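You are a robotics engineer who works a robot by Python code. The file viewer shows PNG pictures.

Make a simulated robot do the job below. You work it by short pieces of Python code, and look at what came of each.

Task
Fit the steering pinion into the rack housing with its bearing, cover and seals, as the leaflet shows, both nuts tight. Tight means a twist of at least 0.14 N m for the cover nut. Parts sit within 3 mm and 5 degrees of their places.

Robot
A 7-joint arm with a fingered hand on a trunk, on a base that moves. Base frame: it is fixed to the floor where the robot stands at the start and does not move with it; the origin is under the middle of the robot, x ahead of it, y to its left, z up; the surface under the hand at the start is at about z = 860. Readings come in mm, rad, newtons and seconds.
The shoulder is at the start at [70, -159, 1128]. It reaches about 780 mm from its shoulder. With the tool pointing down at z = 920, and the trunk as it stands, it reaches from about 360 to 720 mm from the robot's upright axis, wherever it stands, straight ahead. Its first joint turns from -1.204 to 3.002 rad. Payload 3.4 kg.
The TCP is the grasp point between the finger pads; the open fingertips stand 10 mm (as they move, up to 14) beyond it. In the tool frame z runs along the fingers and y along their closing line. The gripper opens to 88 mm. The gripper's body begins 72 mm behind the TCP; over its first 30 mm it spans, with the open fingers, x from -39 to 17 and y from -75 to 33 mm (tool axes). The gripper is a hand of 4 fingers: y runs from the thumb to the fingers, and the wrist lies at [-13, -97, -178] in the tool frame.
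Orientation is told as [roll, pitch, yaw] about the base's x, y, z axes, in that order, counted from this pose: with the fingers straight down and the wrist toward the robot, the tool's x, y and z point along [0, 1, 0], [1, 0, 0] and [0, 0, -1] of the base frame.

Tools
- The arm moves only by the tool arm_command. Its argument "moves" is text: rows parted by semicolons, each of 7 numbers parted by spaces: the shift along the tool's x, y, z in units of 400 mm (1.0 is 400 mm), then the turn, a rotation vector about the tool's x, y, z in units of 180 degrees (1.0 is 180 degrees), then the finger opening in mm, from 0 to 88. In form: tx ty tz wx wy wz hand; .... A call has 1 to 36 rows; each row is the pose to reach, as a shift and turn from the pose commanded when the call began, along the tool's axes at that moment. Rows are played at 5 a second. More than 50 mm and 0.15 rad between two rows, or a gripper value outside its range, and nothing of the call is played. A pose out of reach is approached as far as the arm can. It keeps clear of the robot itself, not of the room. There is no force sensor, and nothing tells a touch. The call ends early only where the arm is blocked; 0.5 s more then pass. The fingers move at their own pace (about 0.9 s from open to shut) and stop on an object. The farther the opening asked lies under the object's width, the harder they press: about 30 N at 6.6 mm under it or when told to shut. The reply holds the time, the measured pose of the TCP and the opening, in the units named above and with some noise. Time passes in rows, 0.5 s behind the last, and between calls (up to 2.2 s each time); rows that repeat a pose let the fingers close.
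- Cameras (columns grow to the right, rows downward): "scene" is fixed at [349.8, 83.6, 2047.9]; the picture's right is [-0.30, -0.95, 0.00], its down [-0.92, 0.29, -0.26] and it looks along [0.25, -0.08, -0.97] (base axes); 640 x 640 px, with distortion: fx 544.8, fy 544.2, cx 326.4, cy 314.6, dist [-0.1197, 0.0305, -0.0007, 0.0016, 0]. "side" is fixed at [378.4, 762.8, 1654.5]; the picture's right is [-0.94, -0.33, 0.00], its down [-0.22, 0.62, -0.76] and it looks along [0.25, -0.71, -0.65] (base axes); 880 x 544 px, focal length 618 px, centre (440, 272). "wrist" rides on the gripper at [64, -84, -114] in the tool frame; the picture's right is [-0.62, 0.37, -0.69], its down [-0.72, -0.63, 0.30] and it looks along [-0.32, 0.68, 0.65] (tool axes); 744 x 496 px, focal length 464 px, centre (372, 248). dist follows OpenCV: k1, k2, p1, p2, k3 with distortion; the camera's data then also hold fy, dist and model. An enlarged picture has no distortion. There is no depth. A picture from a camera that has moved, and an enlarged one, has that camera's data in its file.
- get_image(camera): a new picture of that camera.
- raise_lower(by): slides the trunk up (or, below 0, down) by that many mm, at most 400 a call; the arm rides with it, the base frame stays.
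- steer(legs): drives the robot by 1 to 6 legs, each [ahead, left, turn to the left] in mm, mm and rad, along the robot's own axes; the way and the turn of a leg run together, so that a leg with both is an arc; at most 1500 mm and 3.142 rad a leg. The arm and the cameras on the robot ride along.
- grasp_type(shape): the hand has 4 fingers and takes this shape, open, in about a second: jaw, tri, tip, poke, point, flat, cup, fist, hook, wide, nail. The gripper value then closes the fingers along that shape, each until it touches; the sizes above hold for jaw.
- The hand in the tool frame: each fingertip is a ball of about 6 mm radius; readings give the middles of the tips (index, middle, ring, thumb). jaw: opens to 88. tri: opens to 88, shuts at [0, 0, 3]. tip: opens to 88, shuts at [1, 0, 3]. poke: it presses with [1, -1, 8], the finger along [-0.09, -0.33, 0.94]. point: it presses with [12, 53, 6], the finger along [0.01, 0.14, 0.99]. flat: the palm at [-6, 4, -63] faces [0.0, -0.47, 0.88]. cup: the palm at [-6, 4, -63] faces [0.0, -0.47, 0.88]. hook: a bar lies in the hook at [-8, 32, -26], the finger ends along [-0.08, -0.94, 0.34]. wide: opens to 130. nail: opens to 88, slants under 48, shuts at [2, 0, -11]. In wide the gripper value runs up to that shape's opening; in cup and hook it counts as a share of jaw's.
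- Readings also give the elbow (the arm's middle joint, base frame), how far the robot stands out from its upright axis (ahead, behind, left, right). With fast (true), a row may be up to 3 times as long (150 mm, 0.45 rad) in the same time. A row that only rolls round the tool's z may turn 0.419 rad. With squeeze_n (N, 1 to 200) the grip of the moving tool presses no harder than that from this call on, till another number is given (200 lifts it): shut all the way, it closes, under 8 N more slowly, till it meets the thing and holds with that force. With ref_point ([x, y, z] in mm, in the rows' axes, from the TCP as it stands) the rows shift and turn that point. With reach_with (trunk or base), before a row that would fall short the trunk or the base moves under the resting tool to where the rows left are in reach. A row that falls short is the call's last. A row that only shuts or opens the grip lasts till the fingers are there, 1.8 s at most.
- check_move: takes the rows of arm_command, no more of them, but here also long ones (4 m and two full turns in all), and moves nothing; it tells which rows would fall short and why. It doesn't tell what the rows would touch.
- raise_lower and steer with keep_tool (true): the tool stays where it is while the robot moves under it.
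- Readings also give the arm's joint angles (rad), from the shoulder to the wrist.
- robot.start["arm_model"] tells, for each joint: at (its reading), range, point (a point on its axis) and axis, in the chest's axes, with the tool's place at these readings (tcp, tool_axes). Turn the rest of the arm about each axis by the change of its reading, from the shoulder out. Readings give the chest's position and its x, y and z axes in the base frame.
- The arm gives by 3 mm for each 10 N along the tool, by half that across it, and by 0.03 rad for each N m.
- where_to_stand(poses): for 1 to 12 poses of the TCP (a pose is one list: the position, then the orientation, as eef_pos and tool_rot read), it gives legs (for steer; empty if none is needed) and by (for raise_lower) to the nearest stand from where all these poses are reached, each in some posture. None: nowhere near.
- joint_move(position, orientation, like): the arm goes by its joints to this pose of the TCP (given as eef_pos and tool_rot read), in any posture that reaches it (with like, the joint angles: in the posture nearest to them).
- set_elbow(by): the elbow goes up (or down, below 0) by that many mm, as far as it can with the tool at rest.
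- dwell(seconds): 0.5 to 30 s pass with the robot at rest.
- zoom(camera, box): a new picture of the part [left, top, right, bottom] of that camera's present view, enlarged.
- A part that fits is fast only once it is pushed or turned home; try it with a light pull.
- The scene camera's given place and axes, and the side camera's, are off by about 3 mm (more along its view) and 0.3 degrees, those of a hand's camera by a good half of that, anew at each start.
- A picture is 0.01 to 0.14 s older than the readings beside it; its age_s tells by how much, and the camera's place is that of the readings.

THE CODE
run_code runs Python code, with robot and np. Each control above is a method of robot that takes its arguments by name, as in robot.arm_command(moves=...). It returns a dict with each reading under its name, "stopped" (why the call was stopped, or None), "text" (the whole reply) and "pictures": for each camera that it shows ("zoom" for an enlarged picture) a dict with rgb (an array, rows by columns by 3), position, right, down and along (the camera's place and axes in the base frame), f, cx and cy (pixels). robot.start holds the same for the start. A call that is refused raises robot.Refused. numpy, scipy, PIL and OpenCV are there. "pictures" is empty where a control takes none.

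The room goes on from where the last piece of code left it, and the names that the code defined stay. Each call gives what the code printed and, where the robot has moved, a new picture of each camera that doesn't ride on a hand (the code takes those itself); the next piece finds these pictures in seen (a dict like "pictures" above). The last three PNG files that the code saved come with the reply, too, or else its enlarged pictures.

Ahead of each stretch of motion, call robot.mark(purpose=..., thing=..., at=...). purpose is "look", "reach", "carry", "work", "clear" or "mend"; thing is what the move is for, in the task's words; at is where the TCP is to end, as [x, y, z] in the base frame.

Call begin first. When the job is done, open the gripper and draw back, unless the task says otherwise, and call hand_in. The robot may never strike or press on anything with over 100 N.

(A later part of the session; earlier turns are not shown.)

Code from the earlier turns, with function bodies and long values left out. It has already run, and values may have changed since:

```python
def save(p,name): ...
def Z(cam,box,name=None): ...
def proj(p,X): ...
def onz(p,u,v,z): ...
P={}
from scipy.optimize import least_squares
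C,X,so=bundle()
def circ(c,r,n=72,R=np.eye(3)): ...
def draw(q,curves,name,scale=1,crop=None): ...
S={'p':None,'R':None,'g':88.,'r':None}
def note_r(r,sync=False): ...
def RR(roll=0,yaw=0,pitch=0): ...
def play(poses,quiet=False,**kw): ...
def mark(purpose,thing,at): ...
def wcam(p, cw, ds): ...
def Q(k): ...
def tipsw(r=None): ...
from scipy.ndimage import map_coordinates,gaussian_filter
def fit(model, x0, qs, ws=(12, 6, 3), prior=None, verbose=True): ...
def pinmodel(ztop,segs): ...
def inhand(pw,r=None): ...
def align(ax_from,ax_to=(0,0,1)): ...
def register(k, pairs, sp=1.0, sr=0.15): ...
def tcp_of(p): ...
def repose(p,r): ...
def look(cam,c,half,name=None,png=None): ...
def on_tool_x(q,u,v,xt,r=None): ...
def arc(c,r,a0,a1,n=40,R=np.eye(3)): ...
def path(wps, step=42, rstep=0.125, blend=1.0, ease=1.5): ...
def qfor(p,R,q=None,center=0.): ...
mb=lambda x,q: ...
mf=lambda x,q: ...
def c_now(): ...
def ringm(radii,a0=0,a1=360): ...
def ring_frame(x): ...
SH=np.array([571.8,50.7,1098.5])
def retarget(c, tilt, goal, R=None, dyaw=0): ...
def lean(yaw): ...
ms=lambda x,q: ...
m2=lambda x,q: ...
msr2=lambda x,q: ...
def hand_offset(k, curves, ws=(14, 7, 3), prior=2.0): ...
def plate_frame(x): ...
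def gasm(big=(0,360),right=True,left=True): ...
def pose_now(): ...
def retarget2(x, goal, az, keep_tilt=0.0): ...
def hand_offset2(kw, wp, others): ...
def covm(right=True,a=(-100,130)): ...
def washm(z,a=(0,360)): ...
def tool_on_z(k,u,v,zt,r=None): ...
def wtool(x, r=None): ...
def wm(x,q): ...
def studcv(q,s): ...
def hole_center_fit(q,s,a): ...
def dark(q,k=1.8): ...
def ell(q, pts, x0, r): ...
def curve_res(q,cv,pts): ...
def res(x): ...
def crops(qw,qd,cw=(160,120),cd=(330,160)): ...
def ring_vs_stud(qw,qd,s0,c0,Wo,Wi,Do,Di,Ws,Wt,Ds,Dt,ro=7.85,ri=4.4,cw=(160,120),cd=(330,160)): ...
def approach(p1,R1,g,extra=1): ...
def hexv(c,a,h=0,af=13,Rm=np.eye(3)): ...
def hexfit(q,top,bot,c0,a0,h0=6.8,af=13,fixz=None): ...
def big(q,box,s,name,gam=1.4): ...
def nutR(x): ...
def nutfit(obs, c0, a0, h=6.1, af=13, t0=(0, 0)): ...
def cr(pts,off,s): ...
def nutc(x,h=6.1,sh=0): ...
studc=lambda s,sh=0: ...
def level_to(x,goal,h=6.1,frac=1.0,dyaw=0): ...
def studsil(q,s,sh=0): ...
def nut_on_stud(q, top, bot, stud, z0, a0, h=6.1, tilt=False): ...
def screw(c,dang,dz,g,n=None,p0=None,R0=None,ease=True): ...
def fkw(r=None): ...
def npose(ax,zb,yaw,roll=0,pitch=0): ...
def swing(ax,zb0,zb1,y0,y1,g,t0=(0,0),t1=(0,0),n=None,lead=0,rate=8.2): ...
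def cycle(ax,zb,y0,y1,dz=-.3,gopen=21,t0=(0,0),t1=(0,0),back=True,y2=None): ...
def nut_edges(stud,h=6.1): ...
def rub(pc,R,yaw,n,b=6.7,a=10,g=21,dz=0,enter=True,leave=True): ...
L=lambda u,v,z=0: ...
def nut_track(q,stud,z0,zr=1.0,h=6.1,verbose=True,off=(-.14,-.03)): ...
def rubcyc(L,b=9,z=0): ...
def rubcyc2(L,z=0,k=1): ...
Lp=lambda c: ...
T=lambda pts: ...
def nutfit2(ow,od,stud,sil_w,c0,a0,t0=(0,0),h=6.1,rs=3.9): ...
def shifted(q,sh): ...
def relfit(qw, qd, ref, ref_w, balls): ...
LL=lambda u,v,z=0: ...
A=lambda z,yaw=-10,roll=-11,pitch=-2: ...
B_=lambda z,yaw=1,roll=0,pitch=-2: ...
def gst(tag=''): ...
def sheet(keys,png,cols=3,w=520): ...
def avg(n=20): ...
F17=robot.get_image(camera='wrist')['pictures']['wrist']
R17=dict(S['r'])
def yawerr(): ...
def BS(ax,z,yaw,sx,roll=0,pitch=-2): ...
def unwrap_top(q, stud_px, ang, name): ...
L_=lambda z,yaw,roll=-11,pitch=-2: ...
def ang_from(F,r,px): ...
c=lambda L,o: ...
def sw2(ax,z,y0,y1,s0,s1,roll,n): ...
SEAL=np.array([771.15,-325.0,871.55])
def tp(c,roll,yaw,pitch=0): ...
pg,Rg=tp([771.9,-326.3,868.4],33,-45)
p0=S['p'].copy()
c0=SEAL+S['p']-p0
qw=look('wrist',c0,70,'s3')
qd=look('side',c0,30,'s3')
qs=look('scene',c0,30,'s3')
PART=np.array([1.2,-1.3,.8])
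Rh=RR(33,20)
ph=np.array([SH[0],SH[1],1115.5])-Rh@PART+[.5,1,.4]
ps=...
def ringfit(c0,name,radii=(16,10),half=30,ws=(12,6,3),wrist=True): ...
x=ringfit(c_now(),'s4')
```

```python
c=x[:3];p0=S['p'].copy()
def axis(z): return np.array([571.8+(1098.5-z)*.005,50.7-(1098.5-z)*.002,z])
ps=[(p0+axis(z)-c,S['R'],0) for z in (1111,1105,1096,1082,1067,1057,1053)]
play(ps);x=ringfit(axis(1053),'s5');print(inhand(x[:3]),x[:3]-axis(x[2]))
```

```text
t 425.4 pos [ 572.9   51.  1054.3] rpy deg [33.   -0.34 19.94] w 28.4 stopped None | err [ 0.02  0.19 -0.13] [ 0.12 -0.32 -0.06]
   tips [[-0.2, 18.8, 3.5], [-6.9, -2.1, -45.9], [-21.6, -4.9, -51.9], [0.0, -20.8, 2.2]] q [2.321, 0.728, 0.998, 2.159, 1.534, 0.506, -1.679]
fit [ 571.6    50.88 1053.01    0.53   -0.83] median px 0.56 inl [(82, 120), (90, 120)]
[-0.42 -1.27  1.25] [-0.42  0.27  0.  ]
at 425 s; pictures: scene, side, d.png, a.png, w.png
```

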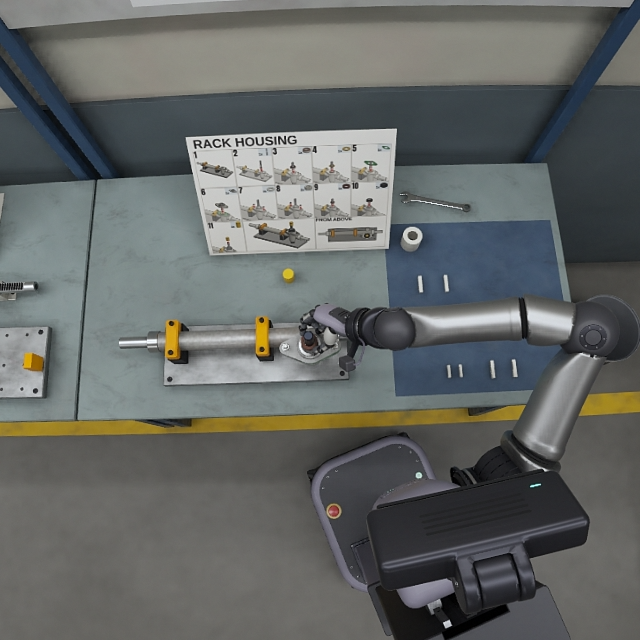

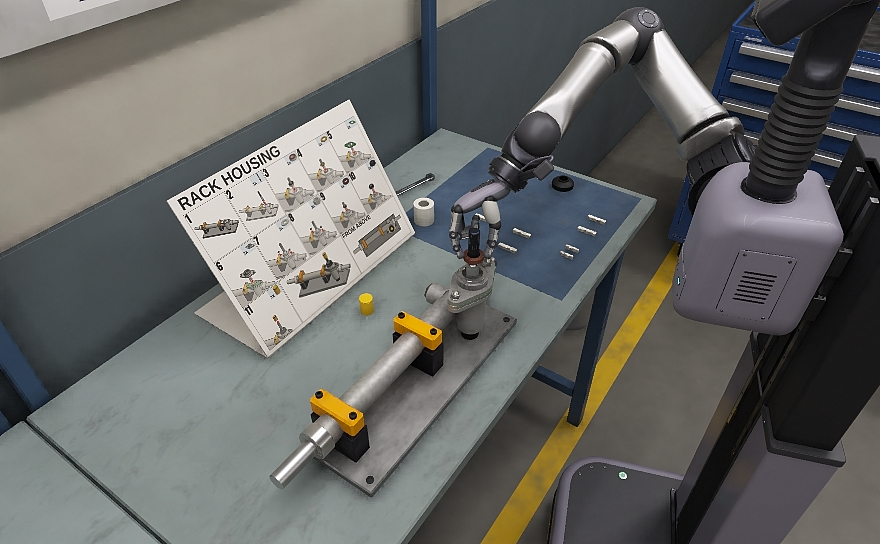

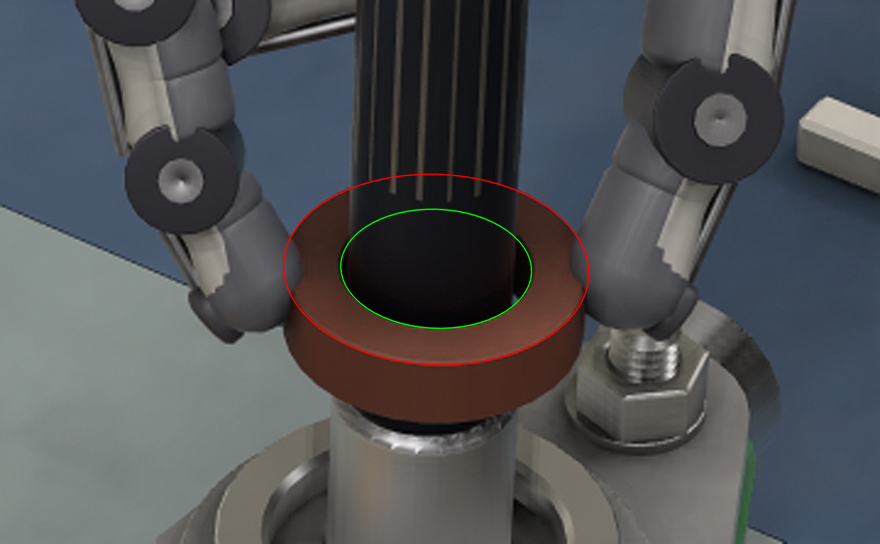

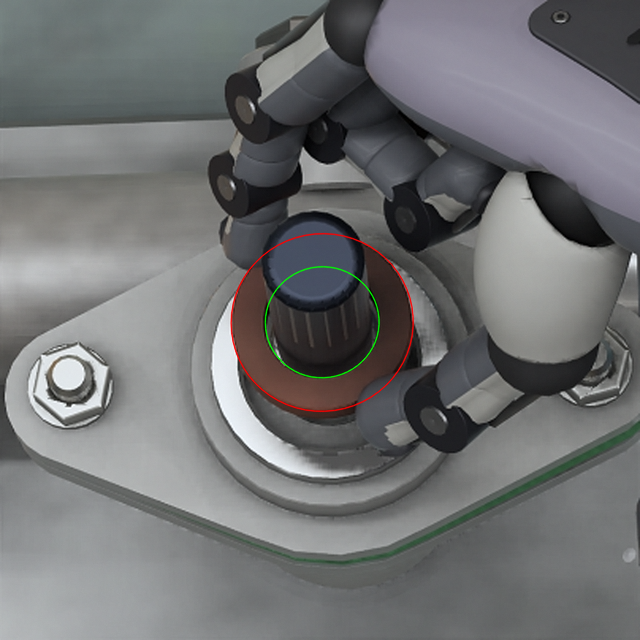

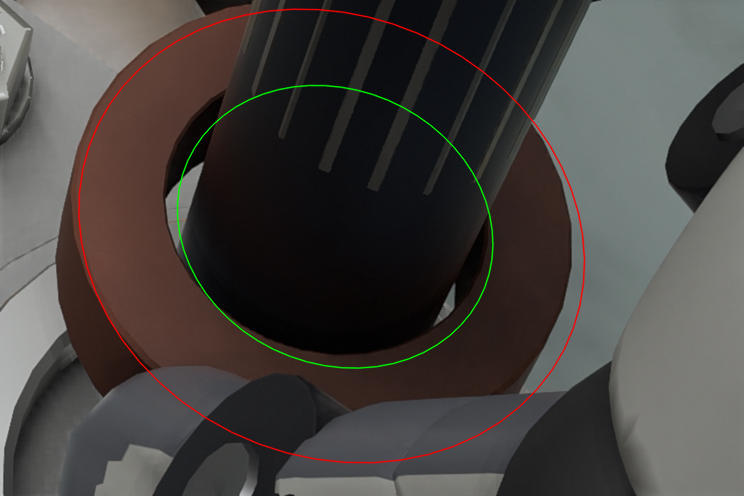

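```python
c=x[:3];p0=S['p'].copy()
ps=[(p0+axis(z)-c,S['R'],0) for z in (1050,1046,1041,1035,1029,1025,1023)]
play(ps);print(fkw()[0]-S['p']);x=ringfit(axis(1023.5),'s6');print(inhand(x[:3]),x[:3]-axis(x[2]))
```

```text
t 427.4 pos [ 573.9   50.1 1024.7] rpy deg [33.   -0.34 19.94] w 26.2 stopped None | err [ 0.45 -0.38  0.28] [ 0.12 -0.32 -0.06]
   tips [[1.0, 14.6, 2.7], [-6.5, -2.6, -44.9], [-21.5, -4.8, -50.9], [0.4, -18.1, 2.2]] q [2.269, 0.719, 0.955, 2.178, 1.36, 0.464, -1.559]
[-0.27 -1.94  0.67]
fit [ 571.4    50.92 1023.53   -9.98   11.03] median px 0.87 inl [(51, 120), (87, 120)]
[ 0.74 -2.08  1.86] [-0.78  0.37  0.  ]
at 427 s; pictures: scene, side, d.png, a.png, w.png
```

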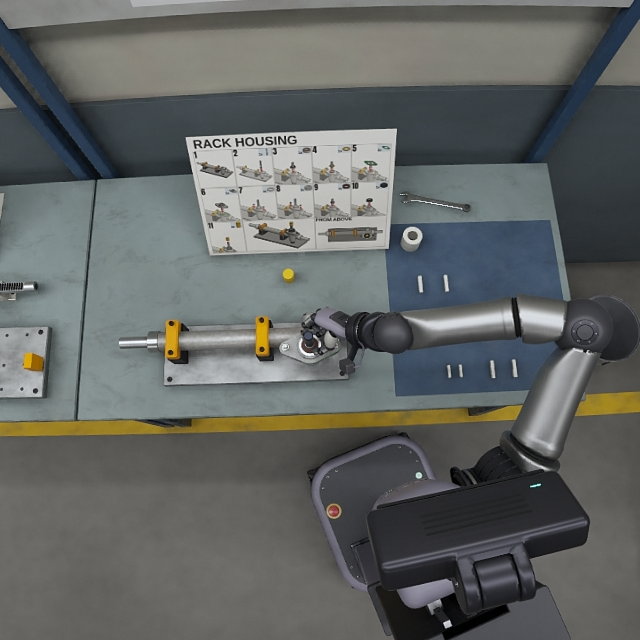

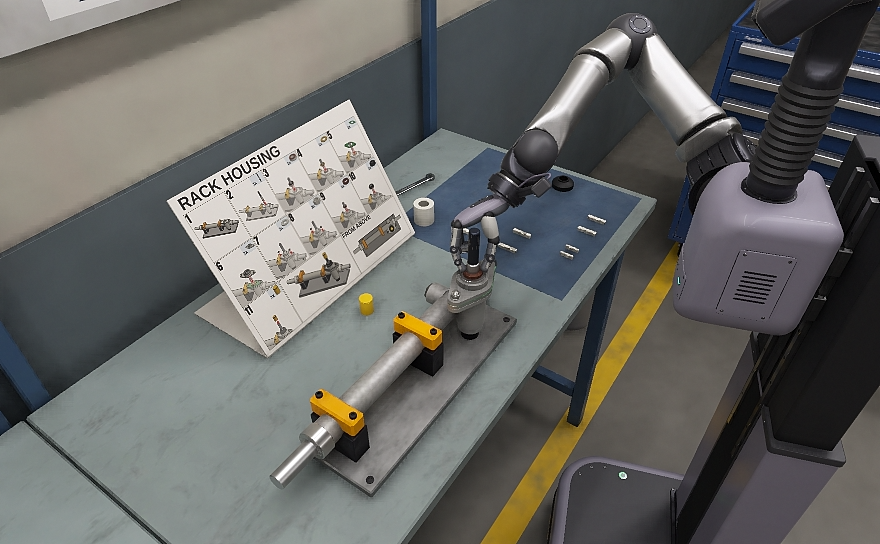

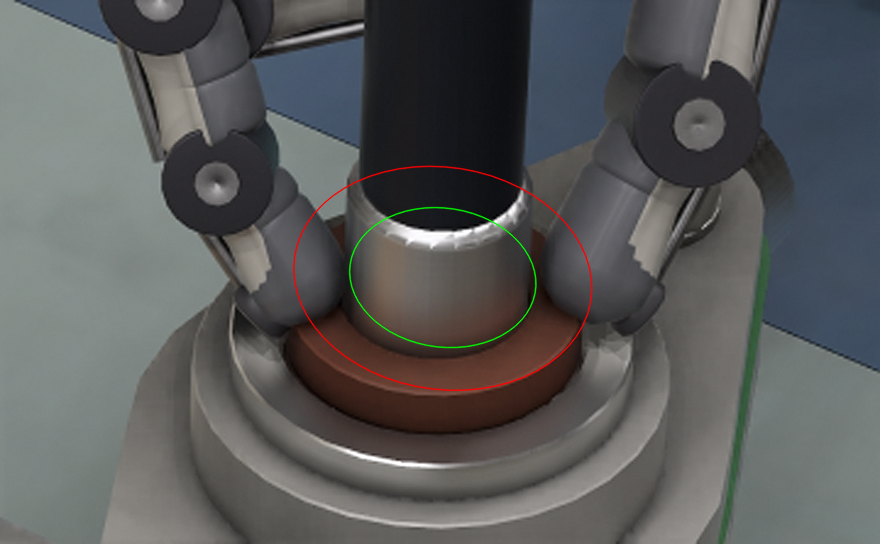

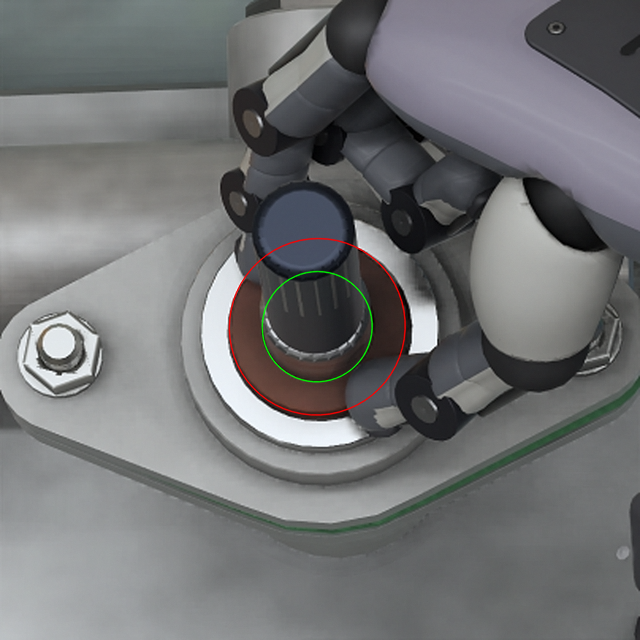

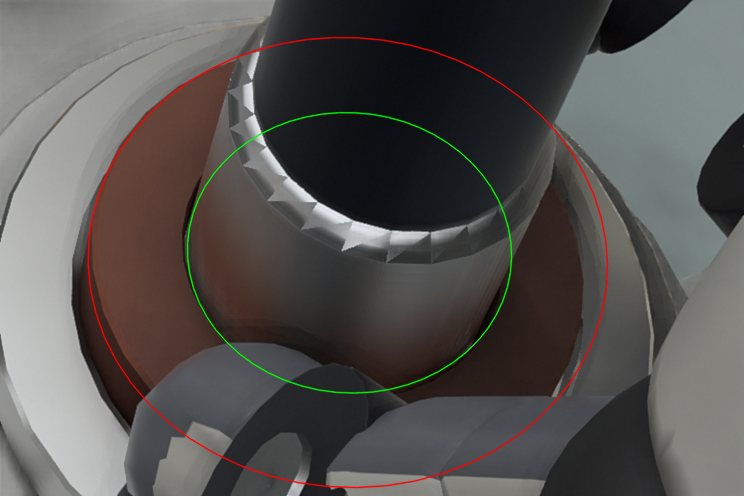

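```python
AXC=np.array([572.25,50.55])+[.6,1.0]
NP=lambda z,roll=33,yaw=20: npose(AXC+np.array([np.sin(np.radians(yaw)),-np.cos(np.radians(yaw))])*1.5,z,yaw,roll,0)
mark('work','oil seal',NP(1015.5)[0])
r=robot.grasp_type(shape='nail');S['g']=88;note_r(r)
pe,Re=NP(1033);print(pe-S['p'])
play([((S['p']+pe)/2,Re,21),(pe,Re,21),(pe,Re,21),(pe,Re,21),(pe,Re,21)],squeeze_n=8);print(fkw()[0]-S['p'],np.round(tipsw()[[0,3]],1))
qd=look('side',axis(1020),30,'s7','d.png');qs=look('scene',axis(1020),30,'s7','a.png')
xs_=fit(lambda x,q:[arc(x,15.8,40,170,40,np.eye(3))],axis(1020),[qd],ws=(8,4,2),prior=[.1,.1,3]);draw(qd,[circ(xs_,15.8),circ(axis(1015.5),16.3),circ(axis(1015.5),21.3)],'d.png')
```

```text
[ 0.06  4.51 -2.2 ]
t 430.0 pos [ 573.5   54.6 1021.4] rpy deg [33.   -0.34 19.94] w 24.0 stopped None | err [-0.01 -0.39 -0.81] [ 0.12 -0.32 -0.06]
   tips [[1.9, 16.9, -10.2], [-7.2, -3.9, -39.8], [-21.2, -6.0, -46.3], [0.8, -18.8, -11.0]] q [2.257, 0.7, 0.962, 2.171, 1.335, 0.463, -1.529]
[-0.38 -1.04  0.81] [[ 590.7   56.6 1031.1]
 [ 557.6   43.2 1030.9]]
fit [ 572.33   50.56 1020.13] median px 0.02 inl [(40, 40)]
at 430 s; pictures: scene, side, a.png, d.png
```

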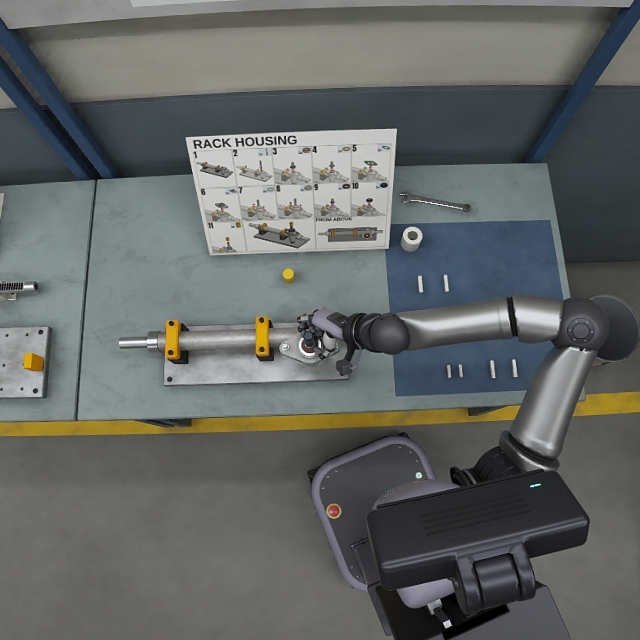

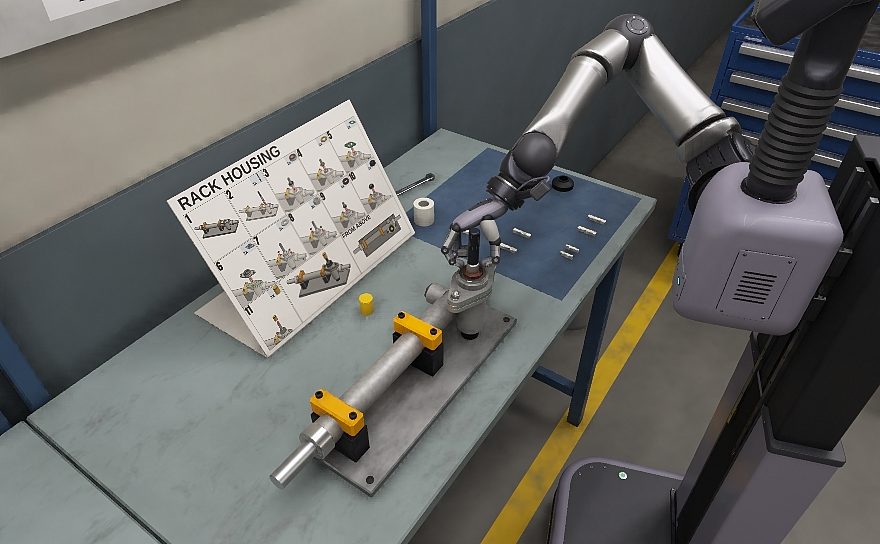

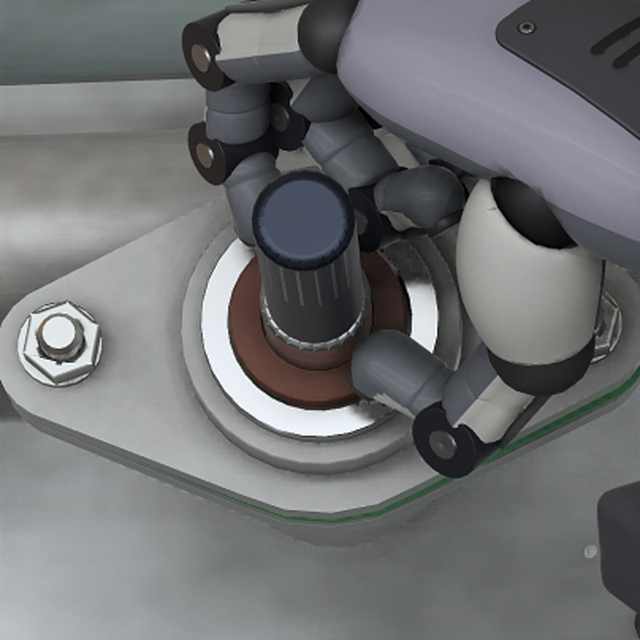

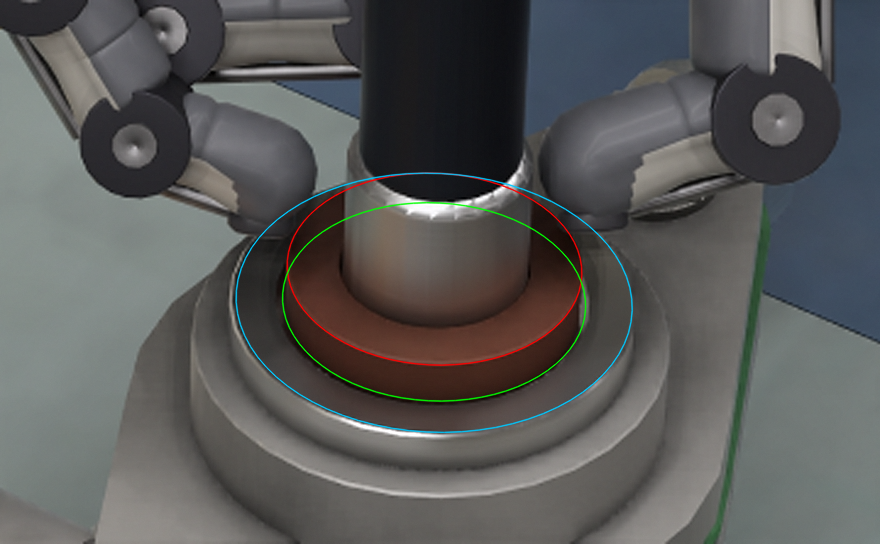

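```python
AXC=AXC-1.1*np.array([.94,.34])
play([(*NP(1032),17),(*NP(1029),17),(*NP(1026),17),(*NP(1022),17),(*NP(1018),17),(*NP(1015),17)],squeeze_n=8);print(fkw()[0]-S['p'],np.round(tipsw()[[0,3]],1))
qd=look('side',axis(1018),30,'s8','d.png');qs=look('scene',axis(1018),30,'s8','a.png')
```

```text
t 431.9 pos [ 571.5   52.6 1012.7] rpy deg [33.17 -0.86 20.  ] w 18.1 stopped None | err [-0.98 -2.01  8.49] [ 0.46 -0.75 -0.  ]
   tips [[2.9, 13.7, -12.4], [-7.1, -2.7, -44.1], [-20.6, -6.3, -50.3], [2.5, -15.1, -13.1]] q [2.229, 0.705, 0.953, 2.18, 1.25, 0.454, -1.475]
[ 0.99 -1.84  8.33] [[ 585.7   53.1 1024.9]
 [ 558.9   42.6 1024.8]]
at 432 s; pictures: scene, side, d.png, a.png
```

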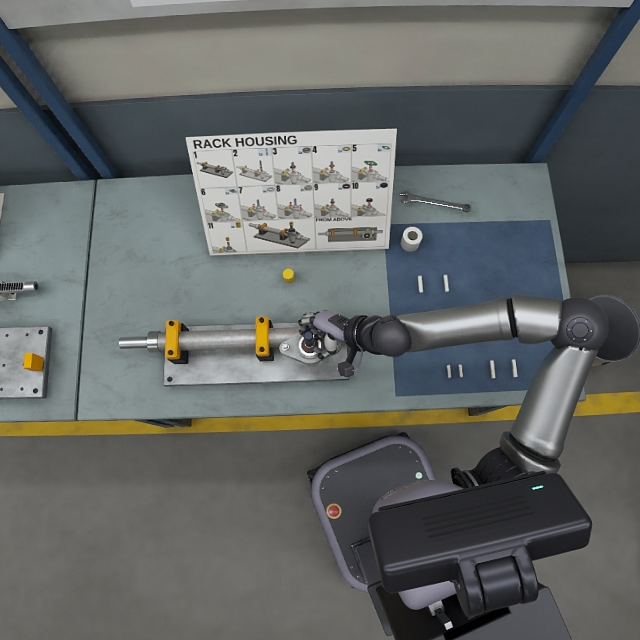

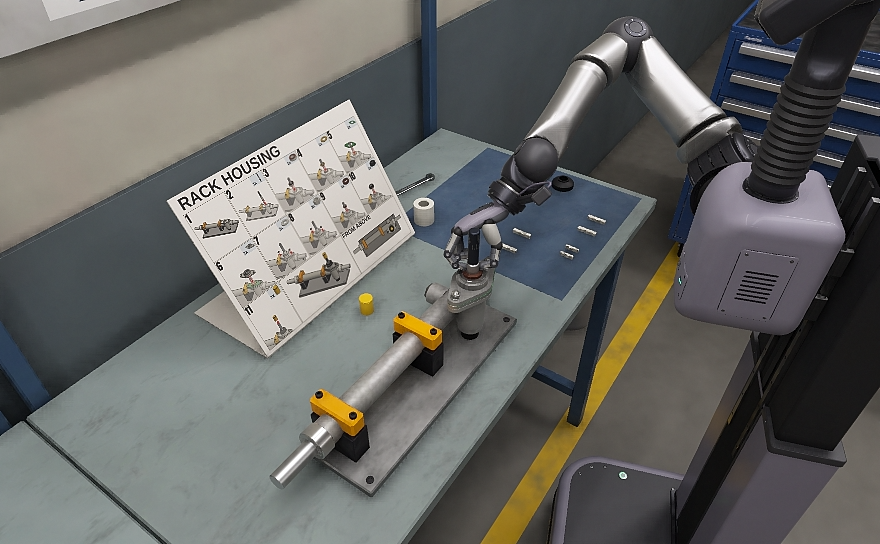

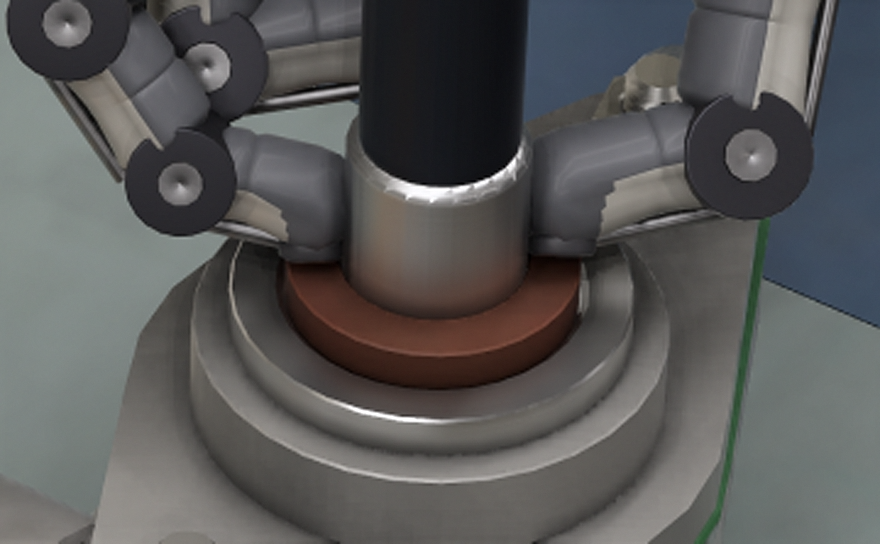

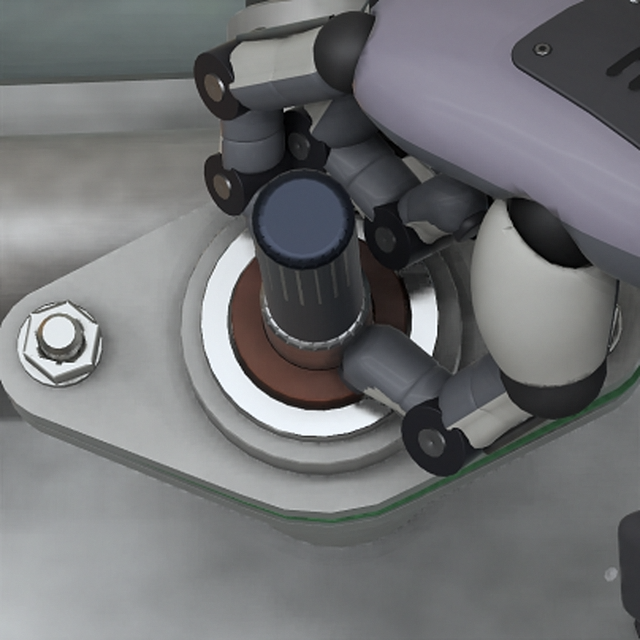

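```python
q=Q('s5_side');qq=Q('r11b_side')
draw(qq,[circ(axis(1015.5),16.3),circ(axis(1011.5),16.3),circ(axis(1008.5),16.3),circ(axis(1008.5),10.7),circ(axis(1015.5),21.3)],'a.png',scale=1.5,crop=[0,200,520,544])
p=dict(F17);p.pop('reposed',None);repose(p,R17);qf=wcam(p,C['wrist'],np.zeros(6))
o=fit(lambda x,q:[arc(axis(1015.5)-x,21.3,150,330,40,np.eye(3)),arc(axis(1015.5)-x,16.6,150,300,40,np.eye(3))],np.zeros(3),[qf],ws=(5,3,2),prior=[1,1,1])
draw(qf,[circ(axis(1015.5)-o,16.3),circ(axis(1011.5)-o,16.3),circ(axis(1008.5)-o,16.3),circ(axis(1008.5)-o,10.7),circ(axis(1015.5)-o,21.3)],'b.png',scale=4,crop=[160,120,350,290])
a=Z('side',[335,205,385,245],'c.png')
```

```text
fit [ 3.49 -5.28 -5.19] median px 0.29 inl [(64, 80)]
at 432 s; pictures: a.png, b.png, c.png
```

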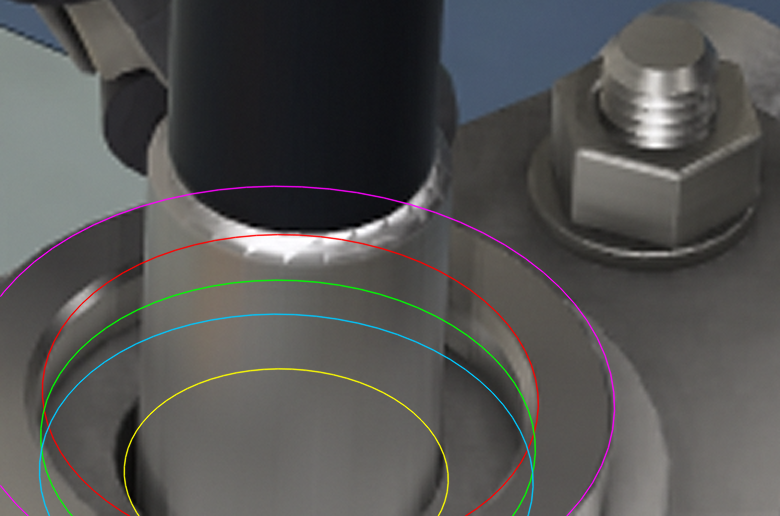

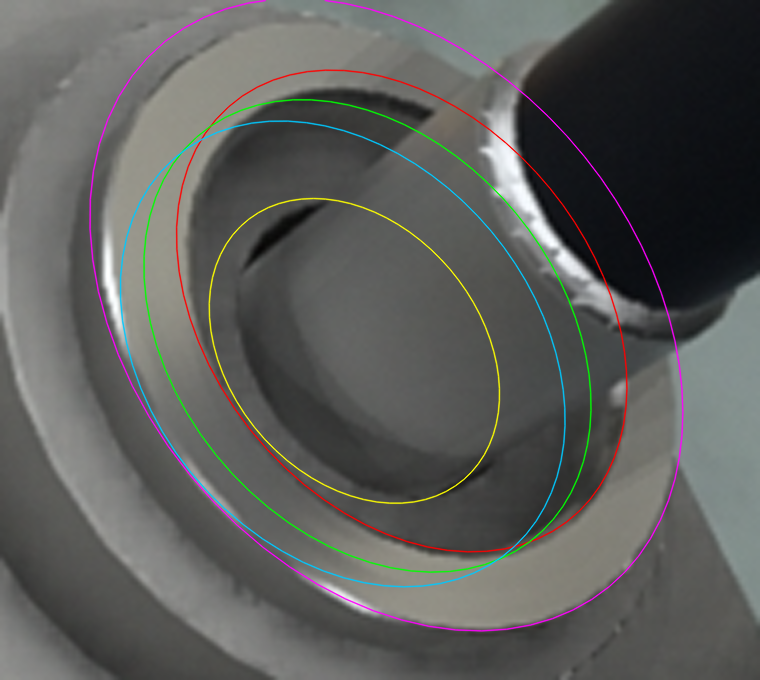

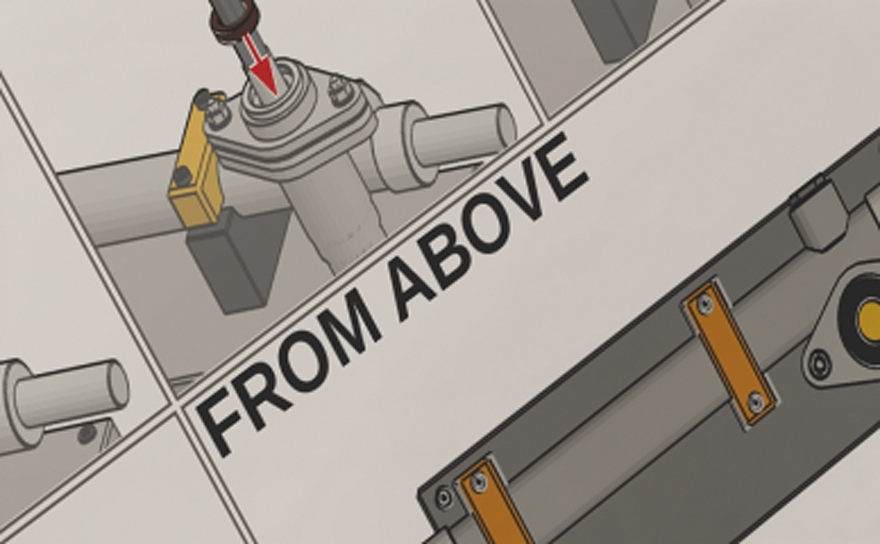

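```python
for k in ('r11b_side','r20b_side','r17b_side','r27b_side'):
    qq=Q(k);g=qq['rgb'].astype(float).mean(2)
    zs=np.arange(1006,1017,.25);out=[]
    for z in zs:
        pts=np.vstack([arc(axis(z),16.2,215,238,12,np.eye(3)),arc(axis(z),16.2,332,350,12,np.eye(3))]);u=proj(qq,pts);ok=(u[:,1]<540)&(u[:,0]>2)
        v=map_coordinates(g,[u[:,1]-.5,u[:,0]-.5],order=1);out.append((v[:12].mean(),v[12:].mean()))
    out=np.array(out);print(k,'darkest',zs[out[:,0].argmin()],zs[out[:,1].argmin()]);print(np.round(out.T[:,::2]).astype(int))
qd=look('side',axis(1018),24,'s8b')
xs_=fit(lambda x,q:[arc(x,15.8,50,165,40,np.eye(3))],axis(1019.5),[qd],ws=(8,4,2),prior=[.1,.1,3]);draw(qd,[circ(xs_,15.8),circ(axis(1015.5),16.3),circ(axis(1015.5),21.3)],'d.png')
a=Z('side',[358,176,394,208],'c.png');a=Z('scene',[358,200,382,220],'b.png')
```

```text
r11b_side darkest 1009.0 1010.5
[[ 67  64  60  57  53  50  47  49  55  61  68  77  84  94 108 108 105 107 101  86  84  84]
 [ 81  80  80  81  80  79  77  71  59  48  58  65  72  79  86  91  92  93 119 124 120 115]]
r20b_side darkest 1010.0 1010.25
[[ 75  73  71  68  64  60  54  49  45  48  55  61  70  77  82  87 103 108 106 108 100  71]
 [ 81  80  80  80  80  78  74  66  51  48  62  67  75  82  88  92  94  90  81  79  77  85]]
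r17b_side darkest 1009.5 1010.25
[[ 54  58  61  62  58  53  49  47  51  57  64  72  79  83  95 109 106 106 108  83  52  50]
 [ 85  84  83  82  82  80  74  62  48  55  66  72  80  87  93  96  98  71  55  57  60 100]]
r27b_side darkest 1010.0 1010.25
[[ 50  54  58  59  55  50  44  39  34  37  43  49  57  66  70  75  96 106 104 106 108 119]
 [ 75  74  73  72  72  70  66  56  40  39  58  63  71  79  85  89  90 104 129 129 129 130]]
fit [ 572.39   50.55 1019.12] median px 0.02 inl [(40, 40)]
at 432 s; pictures: d.png, c.png, b.png
```

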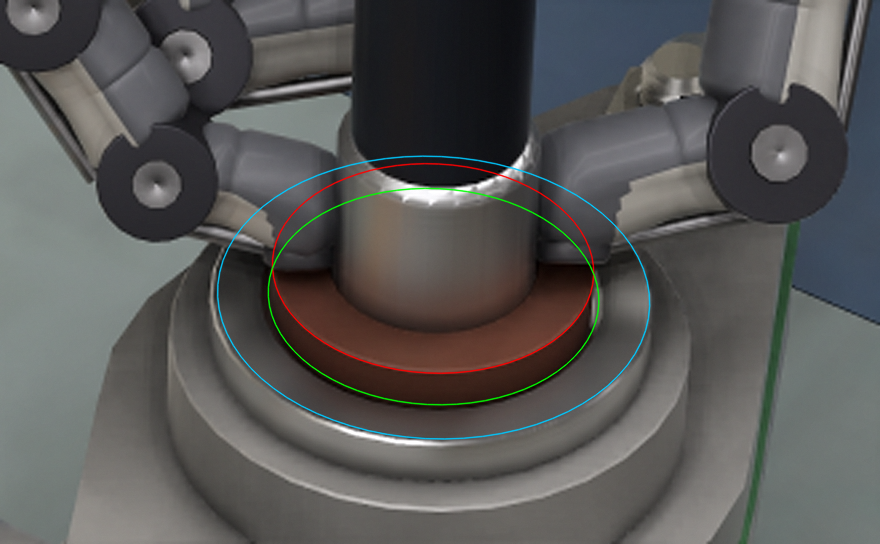

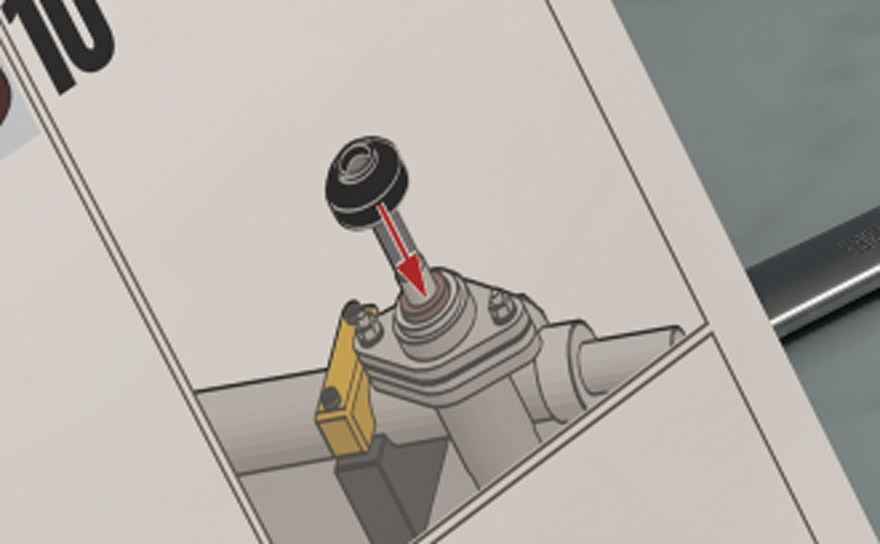

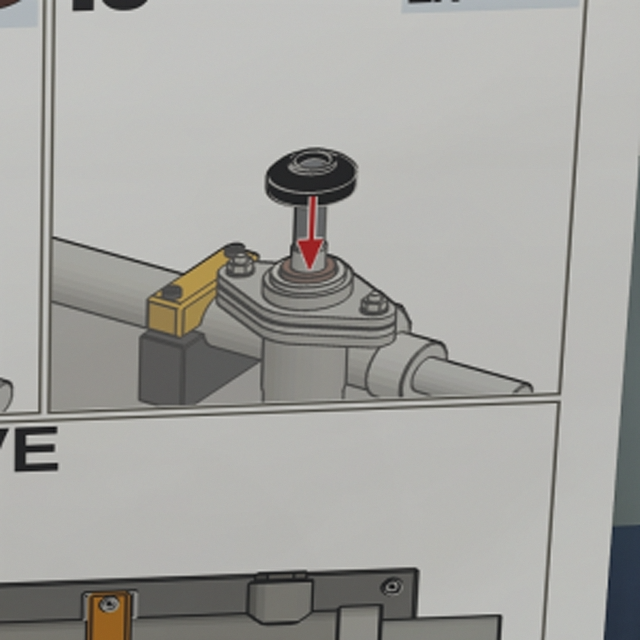

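```python
play([(*NP(1016.5),21),(*NP(1014.5),21),(*NP(1012),21),(*NP(1012),21)],squeeze_n=30);print(fkw()[0]-S['p'],np.round(tipsw()[[0,3]],1))
def sealz(name):
    qd=look('side',axis(1018),24,name)
    x_=fit(lambda x,q:[arc(x,15.8,50,165,40,np.eye(3))],axis(1018.7),[qd],ws=(8,4,2),prior=[.1,.1,3]);draw(qd,[circ(x_,15.8)],'d.png');return x_
sealz('s9')
```

```text
t 433.4 pos [ 573.7   52.4 1011.2] rpy deg [33.17 -1.2  20.05] w 21.2 stopped None | err [ 1.22 -2.21  9.99] [ 0.58 -1.07  0.06]
   tips [[3.2, 13.8, -13.3], [-7.1, -2.7, -44.1], [-21.0, -5.7, -51.2], [3.4, -16.2, -13.8]] q [2.222, 0.705, 0.955, 2.18, 1.23, 0.452, -1.463]
[ 1.45 -1.05 10.41] [[ 588.    52.7 1024.4]
 [ 559.8   42.3 1024.3]]
fit [ 572.42   50.55 1019.09] median px 0.02 inl [(40, 40)]
at 433 s; pictures: scene, side, d.png
```

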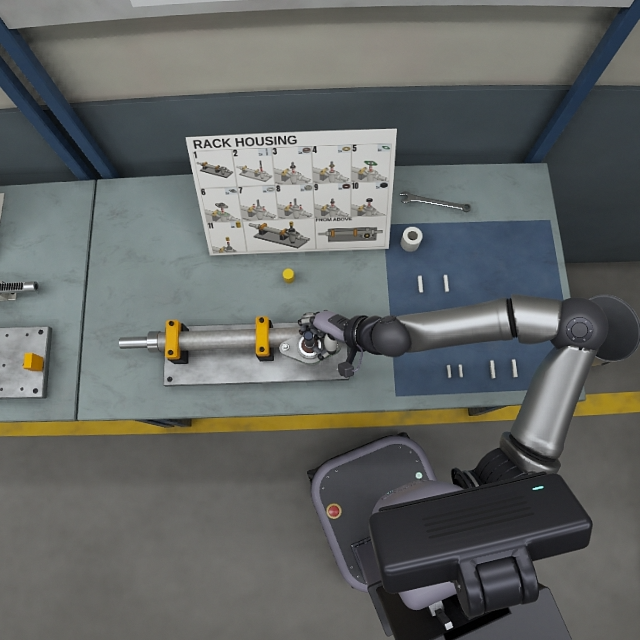

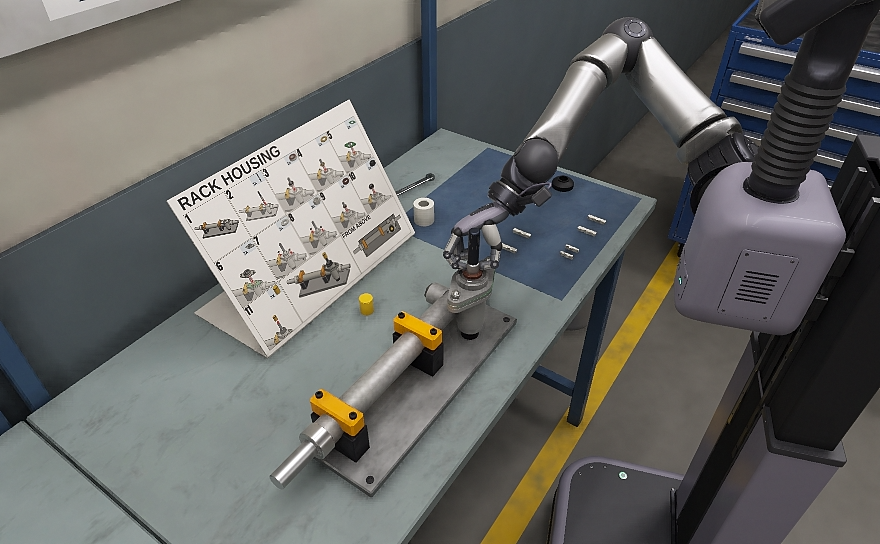

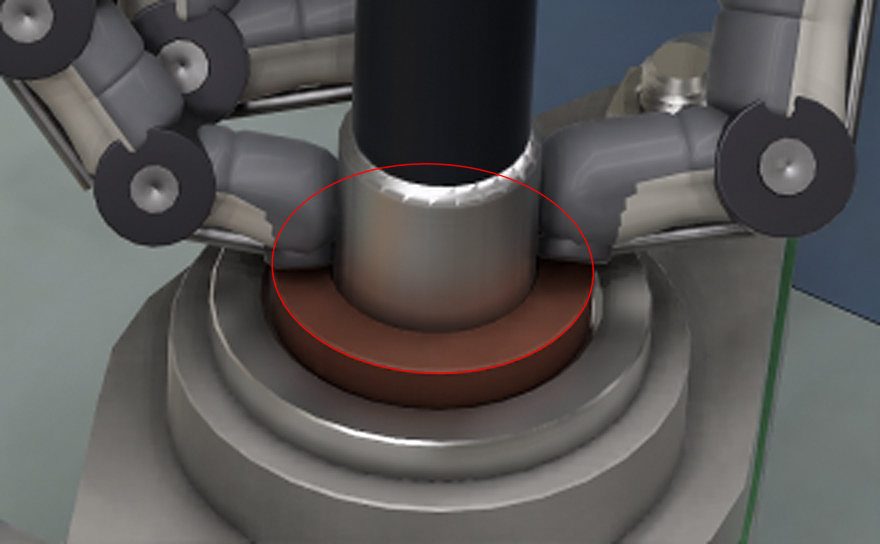

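```python
def prof(q,c,r,zs,a0,a1):
    g=q['rgb'].astype(float)
    out=[]
    for z in zs:
        u=proj(q,arc(np.r_[c[:2],z],r,a0,a1,15,np.eye(3)));out.append([map_coordinates(g[...,k],[u[:,1]-.5,u[:,0]-.5],order=1).mean() for k in range(3)])
    return np.array(out)
zs=np.arange(1103,1117,.25);pr=prof(Q('s4_side'),[573.17,50.59],16,zs,135,160)
for z,v in zip(zs,pr): print(z,v.round().astype(int),end=' | ')
print();print()
zs=np.arange(1009,1022,.25);pr=prof(Q('s9_side'),[572.35,50.55],16,zs,95,120)
for z,v in zip(zs,pr): print(z,v.round().astype(int),end=' | ')
print();print()
zs=np.arange(1006,1018,.25);pr=prof(Q('r27b_side'),[572.35,50.55],16.1,zs,330,345)
for z,v in zip(zs,pr): print(z,v.round().astype(int),end=' | ')
print([k for k in P if 'cov' in k or k.startswith(('c1','c2','c3','c4','k'))])
big(Q('r27b_side'),[0,330,440,544],3,'a.png',.7)
```

```text
1103.0 [56 67 81] | 1103.25 [55 66 81] | 1103.5 [55 66 81] | 1103.75 [54 66 81] | 1104.0 [54 66 81] | 1104.25 [53 65 80] | 1104.5 [53 64 79] | 1104.75 [54 66 80] | 1105.0 [55 67 81] | 1105.25 [55 67 82] | 1105.5 [54 66 81] | 1105.75 [53 65 80] | 1106.0 [53 65 80] | 1106.25 [54 66 81] | 1106.5 [60 67 80] | 1106.75 [65 56 60] | 1107.0 [66 41 35] | 1107.25 [67 37 28] | 1107.5 [68 38 29] | 1107.75 [68 38 29] | 1108.0 [68 38 29] | 1108.25 [68 38 29] | 1108.5 [68 38 29] | 1108.75 [68 38 29] | 1109.0 [68 38 29] | 1109.25 [68 39 29] | 1109.5 [68 39 29] | 1109.75 [68 38 29] | 1110.0 [68 38 29] | 1110.25 [68 39 29] | 1110.5 [68 38 29] | 1110.75 [68 38 30] | 1111.0 [69 38 29] | 1111.25 [69 39 29] | 1111.5 [69 39 29] | 1111.75 [69 39 29] | 1112.0 [69 39 30] | 1112.25 [69 39 30] | 1112.5 [69 39 30] | 1112.75 [68 39 29] | 1113.0 [68 38 29] | 1113.25 [69 39 29] | 1113.5 [69 39 30] | 1113.75 [69 39 29] | 1114.0 [68 38 29] | 1114.25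 [68 37 27] | 1114.5 [87 50 39] | 1114.75 [117  73  60] | 1115.0 [125  77  63] | 1115.25 [125  76  62] | 1115.5 [126  77  62] | 1115.75 [126  76  62] | 1116.0 [126  76  61] | 1116.25 [125  76  61] | 1116.5 [124  75  61] | 1116.75 [123  75  60] | 

1009.0 [117 114 110] | 1009.25 [115 112 107] | 1009.5 [116 114 109] | 1009.75 [153 151 148] | 1010.0 [207 206 206] | 1010.25 [191 189 190] | 1010.5 [121 117 116] | 1010.75 [80 75 73] | 1011.0 [83 77 74] | 1011.25 [84 76 73] | 1011.5 [83 75 72] | 1011.75 [82 74 72] | 1012.0 [82 73 71] | 1012.25 [81 71 68] | 1012.5 [80 69 66] | 1012.75 [78 67 64] | 1013.0 [76 65 62] | 1013.25 [74 63 59] | 1013.5 [72 60 57] | 1013.75 [69 58 55] | 1014.0 [66 55 52] | 1014.25 [62 52 49] | 1014.5 [46 37 34] | 1014.75 [29 17 14] | 1015.0 [32 17 13] | 1015.25 [39 22 17] | 1015.5 [44 25 19] | 1015.75 [48 27 21] | 1016.0 [50 28 22] | 1016.25 [51 29 22] | 1016.5 [53 31 23] | 1016.75 [55 32 25] | 1017.0 [57 33 26] | 1017.25 [58 34 26] | 1017.5 [59 34 26] | 1017.75 [60 35 27] | 1018.0 [61 35 28] | 1018.25 [61 36 28] | 1018.5 [62 36 28] | 1018.75 [61 35 27] | 1019.0 [61 34 26] | 1019.25 [85 53 43] | 1019.5 [116  77  66] | 1019.75 [119  78  66] | 1020.0 [110  68  55] | 1020.25 [105  65  52] | 1020.5 [105  65  53] | 1020.75 [104  65  52] | 1021.0 [104  65  52] | 1021.25 [103  64  52] | 1021.5 [102  63  51] | 1021.75 [101  63  50] | 

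1006.0 [79 78 75] | 1006.25 [79 77 75] | 1006.5 [78 76 74] | 1006.75 [77 75 73] | 1007.0 [76 74 73] | 1007.25 [76 74 73] | 1007.5 [76 74 72] | 1007.75 [76 74 72] | 1008.0 [75 74 72] | 1008.25 [75 73 72] | 1008.5 [74 72 71] | 1008.75 [73 71 70] | 1009.0 [70 68 67] | 1009.25 [66 64 63] | 1009.5 [60 59 58] | 1009.75 [52 50 49] | 1010.0 [42 41 40] | 1010.25 [37 36 34] | 1010.5 [41 40 38] | 1010.75 [54 52 50] | 1011.0 [61 59 56] | 1011.25 [64 62 59] | 1011.5 [67 65 62] | 1011.75 [70 68 65] | 1012.0 [73 71 68] | 1012.25 [77 75 71] | 1012.5 [81 79 75] | 1012.75 [85 82 79] | 1013.0 [87 85 81] | 1013.25 [90 87 84] | 1013.5 [92 89 85] | 1013.75 [92 90 86] | 1014.0 [91 89 85] | 1014.25 [93 91 87] | 1014.5 [108 106 103] | 1014.75 [126 124 122] | 1015.0 [131 129 127] | 1015.25 [128 126 124] | 1015.5 [126 123 122] | 1015.75 [123 121 120] | 1016.0 [122 120 119] | 1016.25 [125 122 119] | 1016.5 [126 122 117] | 1016.75 [123 118 111] | 1017.0 [121 116 108] | 1017.25 [121 116 109] | 1017.5 [121 116 109] | 1017.75 [121 116 109] | ['c1_wrist', 'k1_wrist', 'k1_side', 'k1_scene']
at 433 s; pictures: a.png
```

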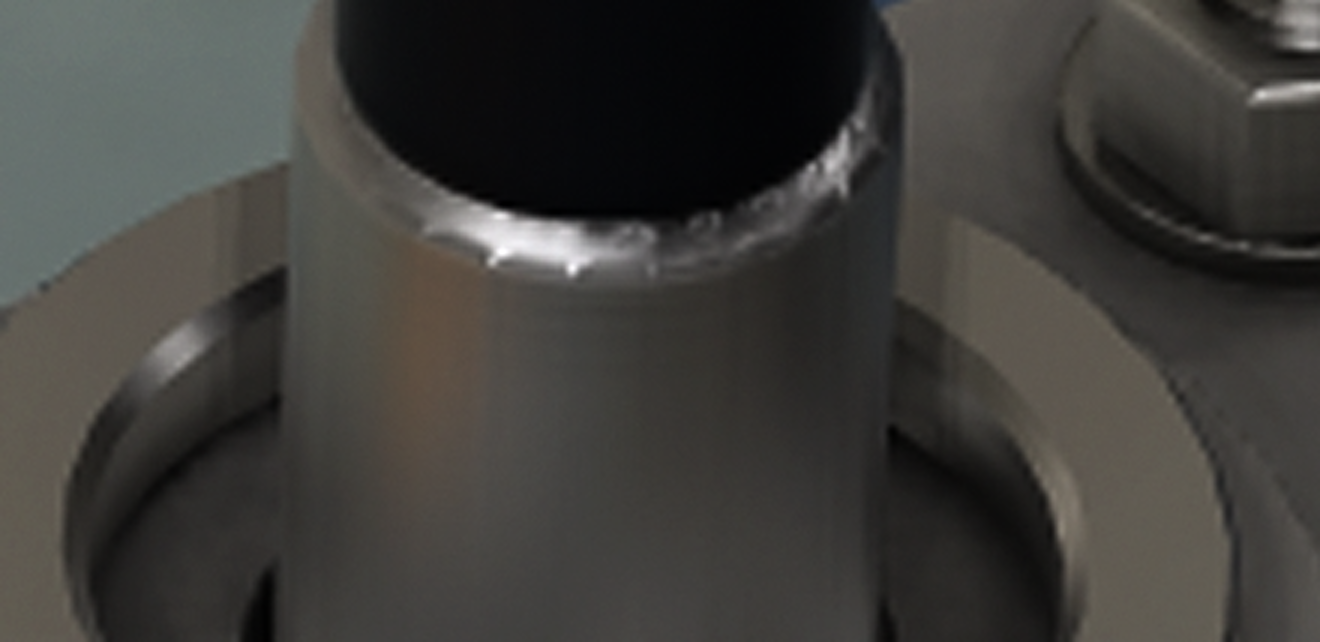

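```python
q=Q('r27b_side')
def cfit(px,z0,r0,q=q,y=50.55):
    px=np.array(px,float)
    def res(x):
        Pw=np.array([onz(q,u,v,x[1]) for u,v in px]);return np.hypot(Pw[:,0]-x[0],Pw[:,1]-y)-x[2]
    so=least_squares(res,[572.3,z0,r0]);print(np.round(so.x,2),np.round(so.fun,2));return so.x
T=lambda L:[(u/3,v/3+330) for u,v in L]
cfit(T([(92,590),(130,503),(200,441),(275,402),(895,432),(960,476),(1020,535),(1052,590)]),1010.3,16.1)
cfit(T([(63,545),(75,460),(130,370),(200,305),(280,266),(905,298),(980,360),(1050,450),(1085,560)]),1015.3,17)
cfit(T([(5,325),(100,245),(200,195),(288,160),(910,197),(1020,250),(1120,335),(1200,450),(1230,560)]),1015.3,21.3)
```

```text
[ 572.29 1010.16   16.41] [-0.19  0.16  0.11 -0.06 -0.11 -0.04  0.07  0.06]
[ 572.51 1015.55   16.74] [-0.01 -0.01 -0.05  0.11 -0.05  0.14 -0.12 -0.13  0.12]
[ 572.49 1015.23   21.57] [ 0.01  0.02 -0.1   0.07 -0.04  0.11 -0.06 -0.06  0.05]
at 433 s; pictures: none, as the robot has not moved
```

```python
play([(*NP(1018),21),(*NP(1025),21),(*NP(1031),33)],quiet=True);print(fkw()[0]-S['p'],S['r']['fingertips'])
qd=look('side',axis(1018),24,'s10');qs=look('scene',axis(1018),24,'s10')
def sm(x,q):
    F=ring_frame(x)
    if q is qd: return [arc(x[:3],16,20,195,70,F),arc(x[:3]+[0,0,.3],10.3,40,175,40,F)]
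    return [arc(x[:3],16,70,260,70,F),arc(x[:3]+[0,0,.3],10.3,100,240,40,F)]
x=fit(sm,[572.35,50.55,1019.2,0,0],[qd,qs],ws=(6,3,2),prior=[1,1,2,10,10]);draw(qd,sm(x,qd),'d.png');draw(qs,sm(x,qs),'a.png');save(P['s10_side'],'b.png')
```

```text
[-0.71 -1.26  0.59] [[0.7, 23.4, -9.6], [-7.1, -4.0, -40.3], [-21.3, -5.9, -47.3], [0.7, -24.9, -10.6]]
fit [ 572.42   50.44 1018.97    0.55   -1.6 ] median px 0.51 inl [(109, 110), (105, 110)]
at 435 s; pictures: scene, side, d.png, a.png, b.png
```

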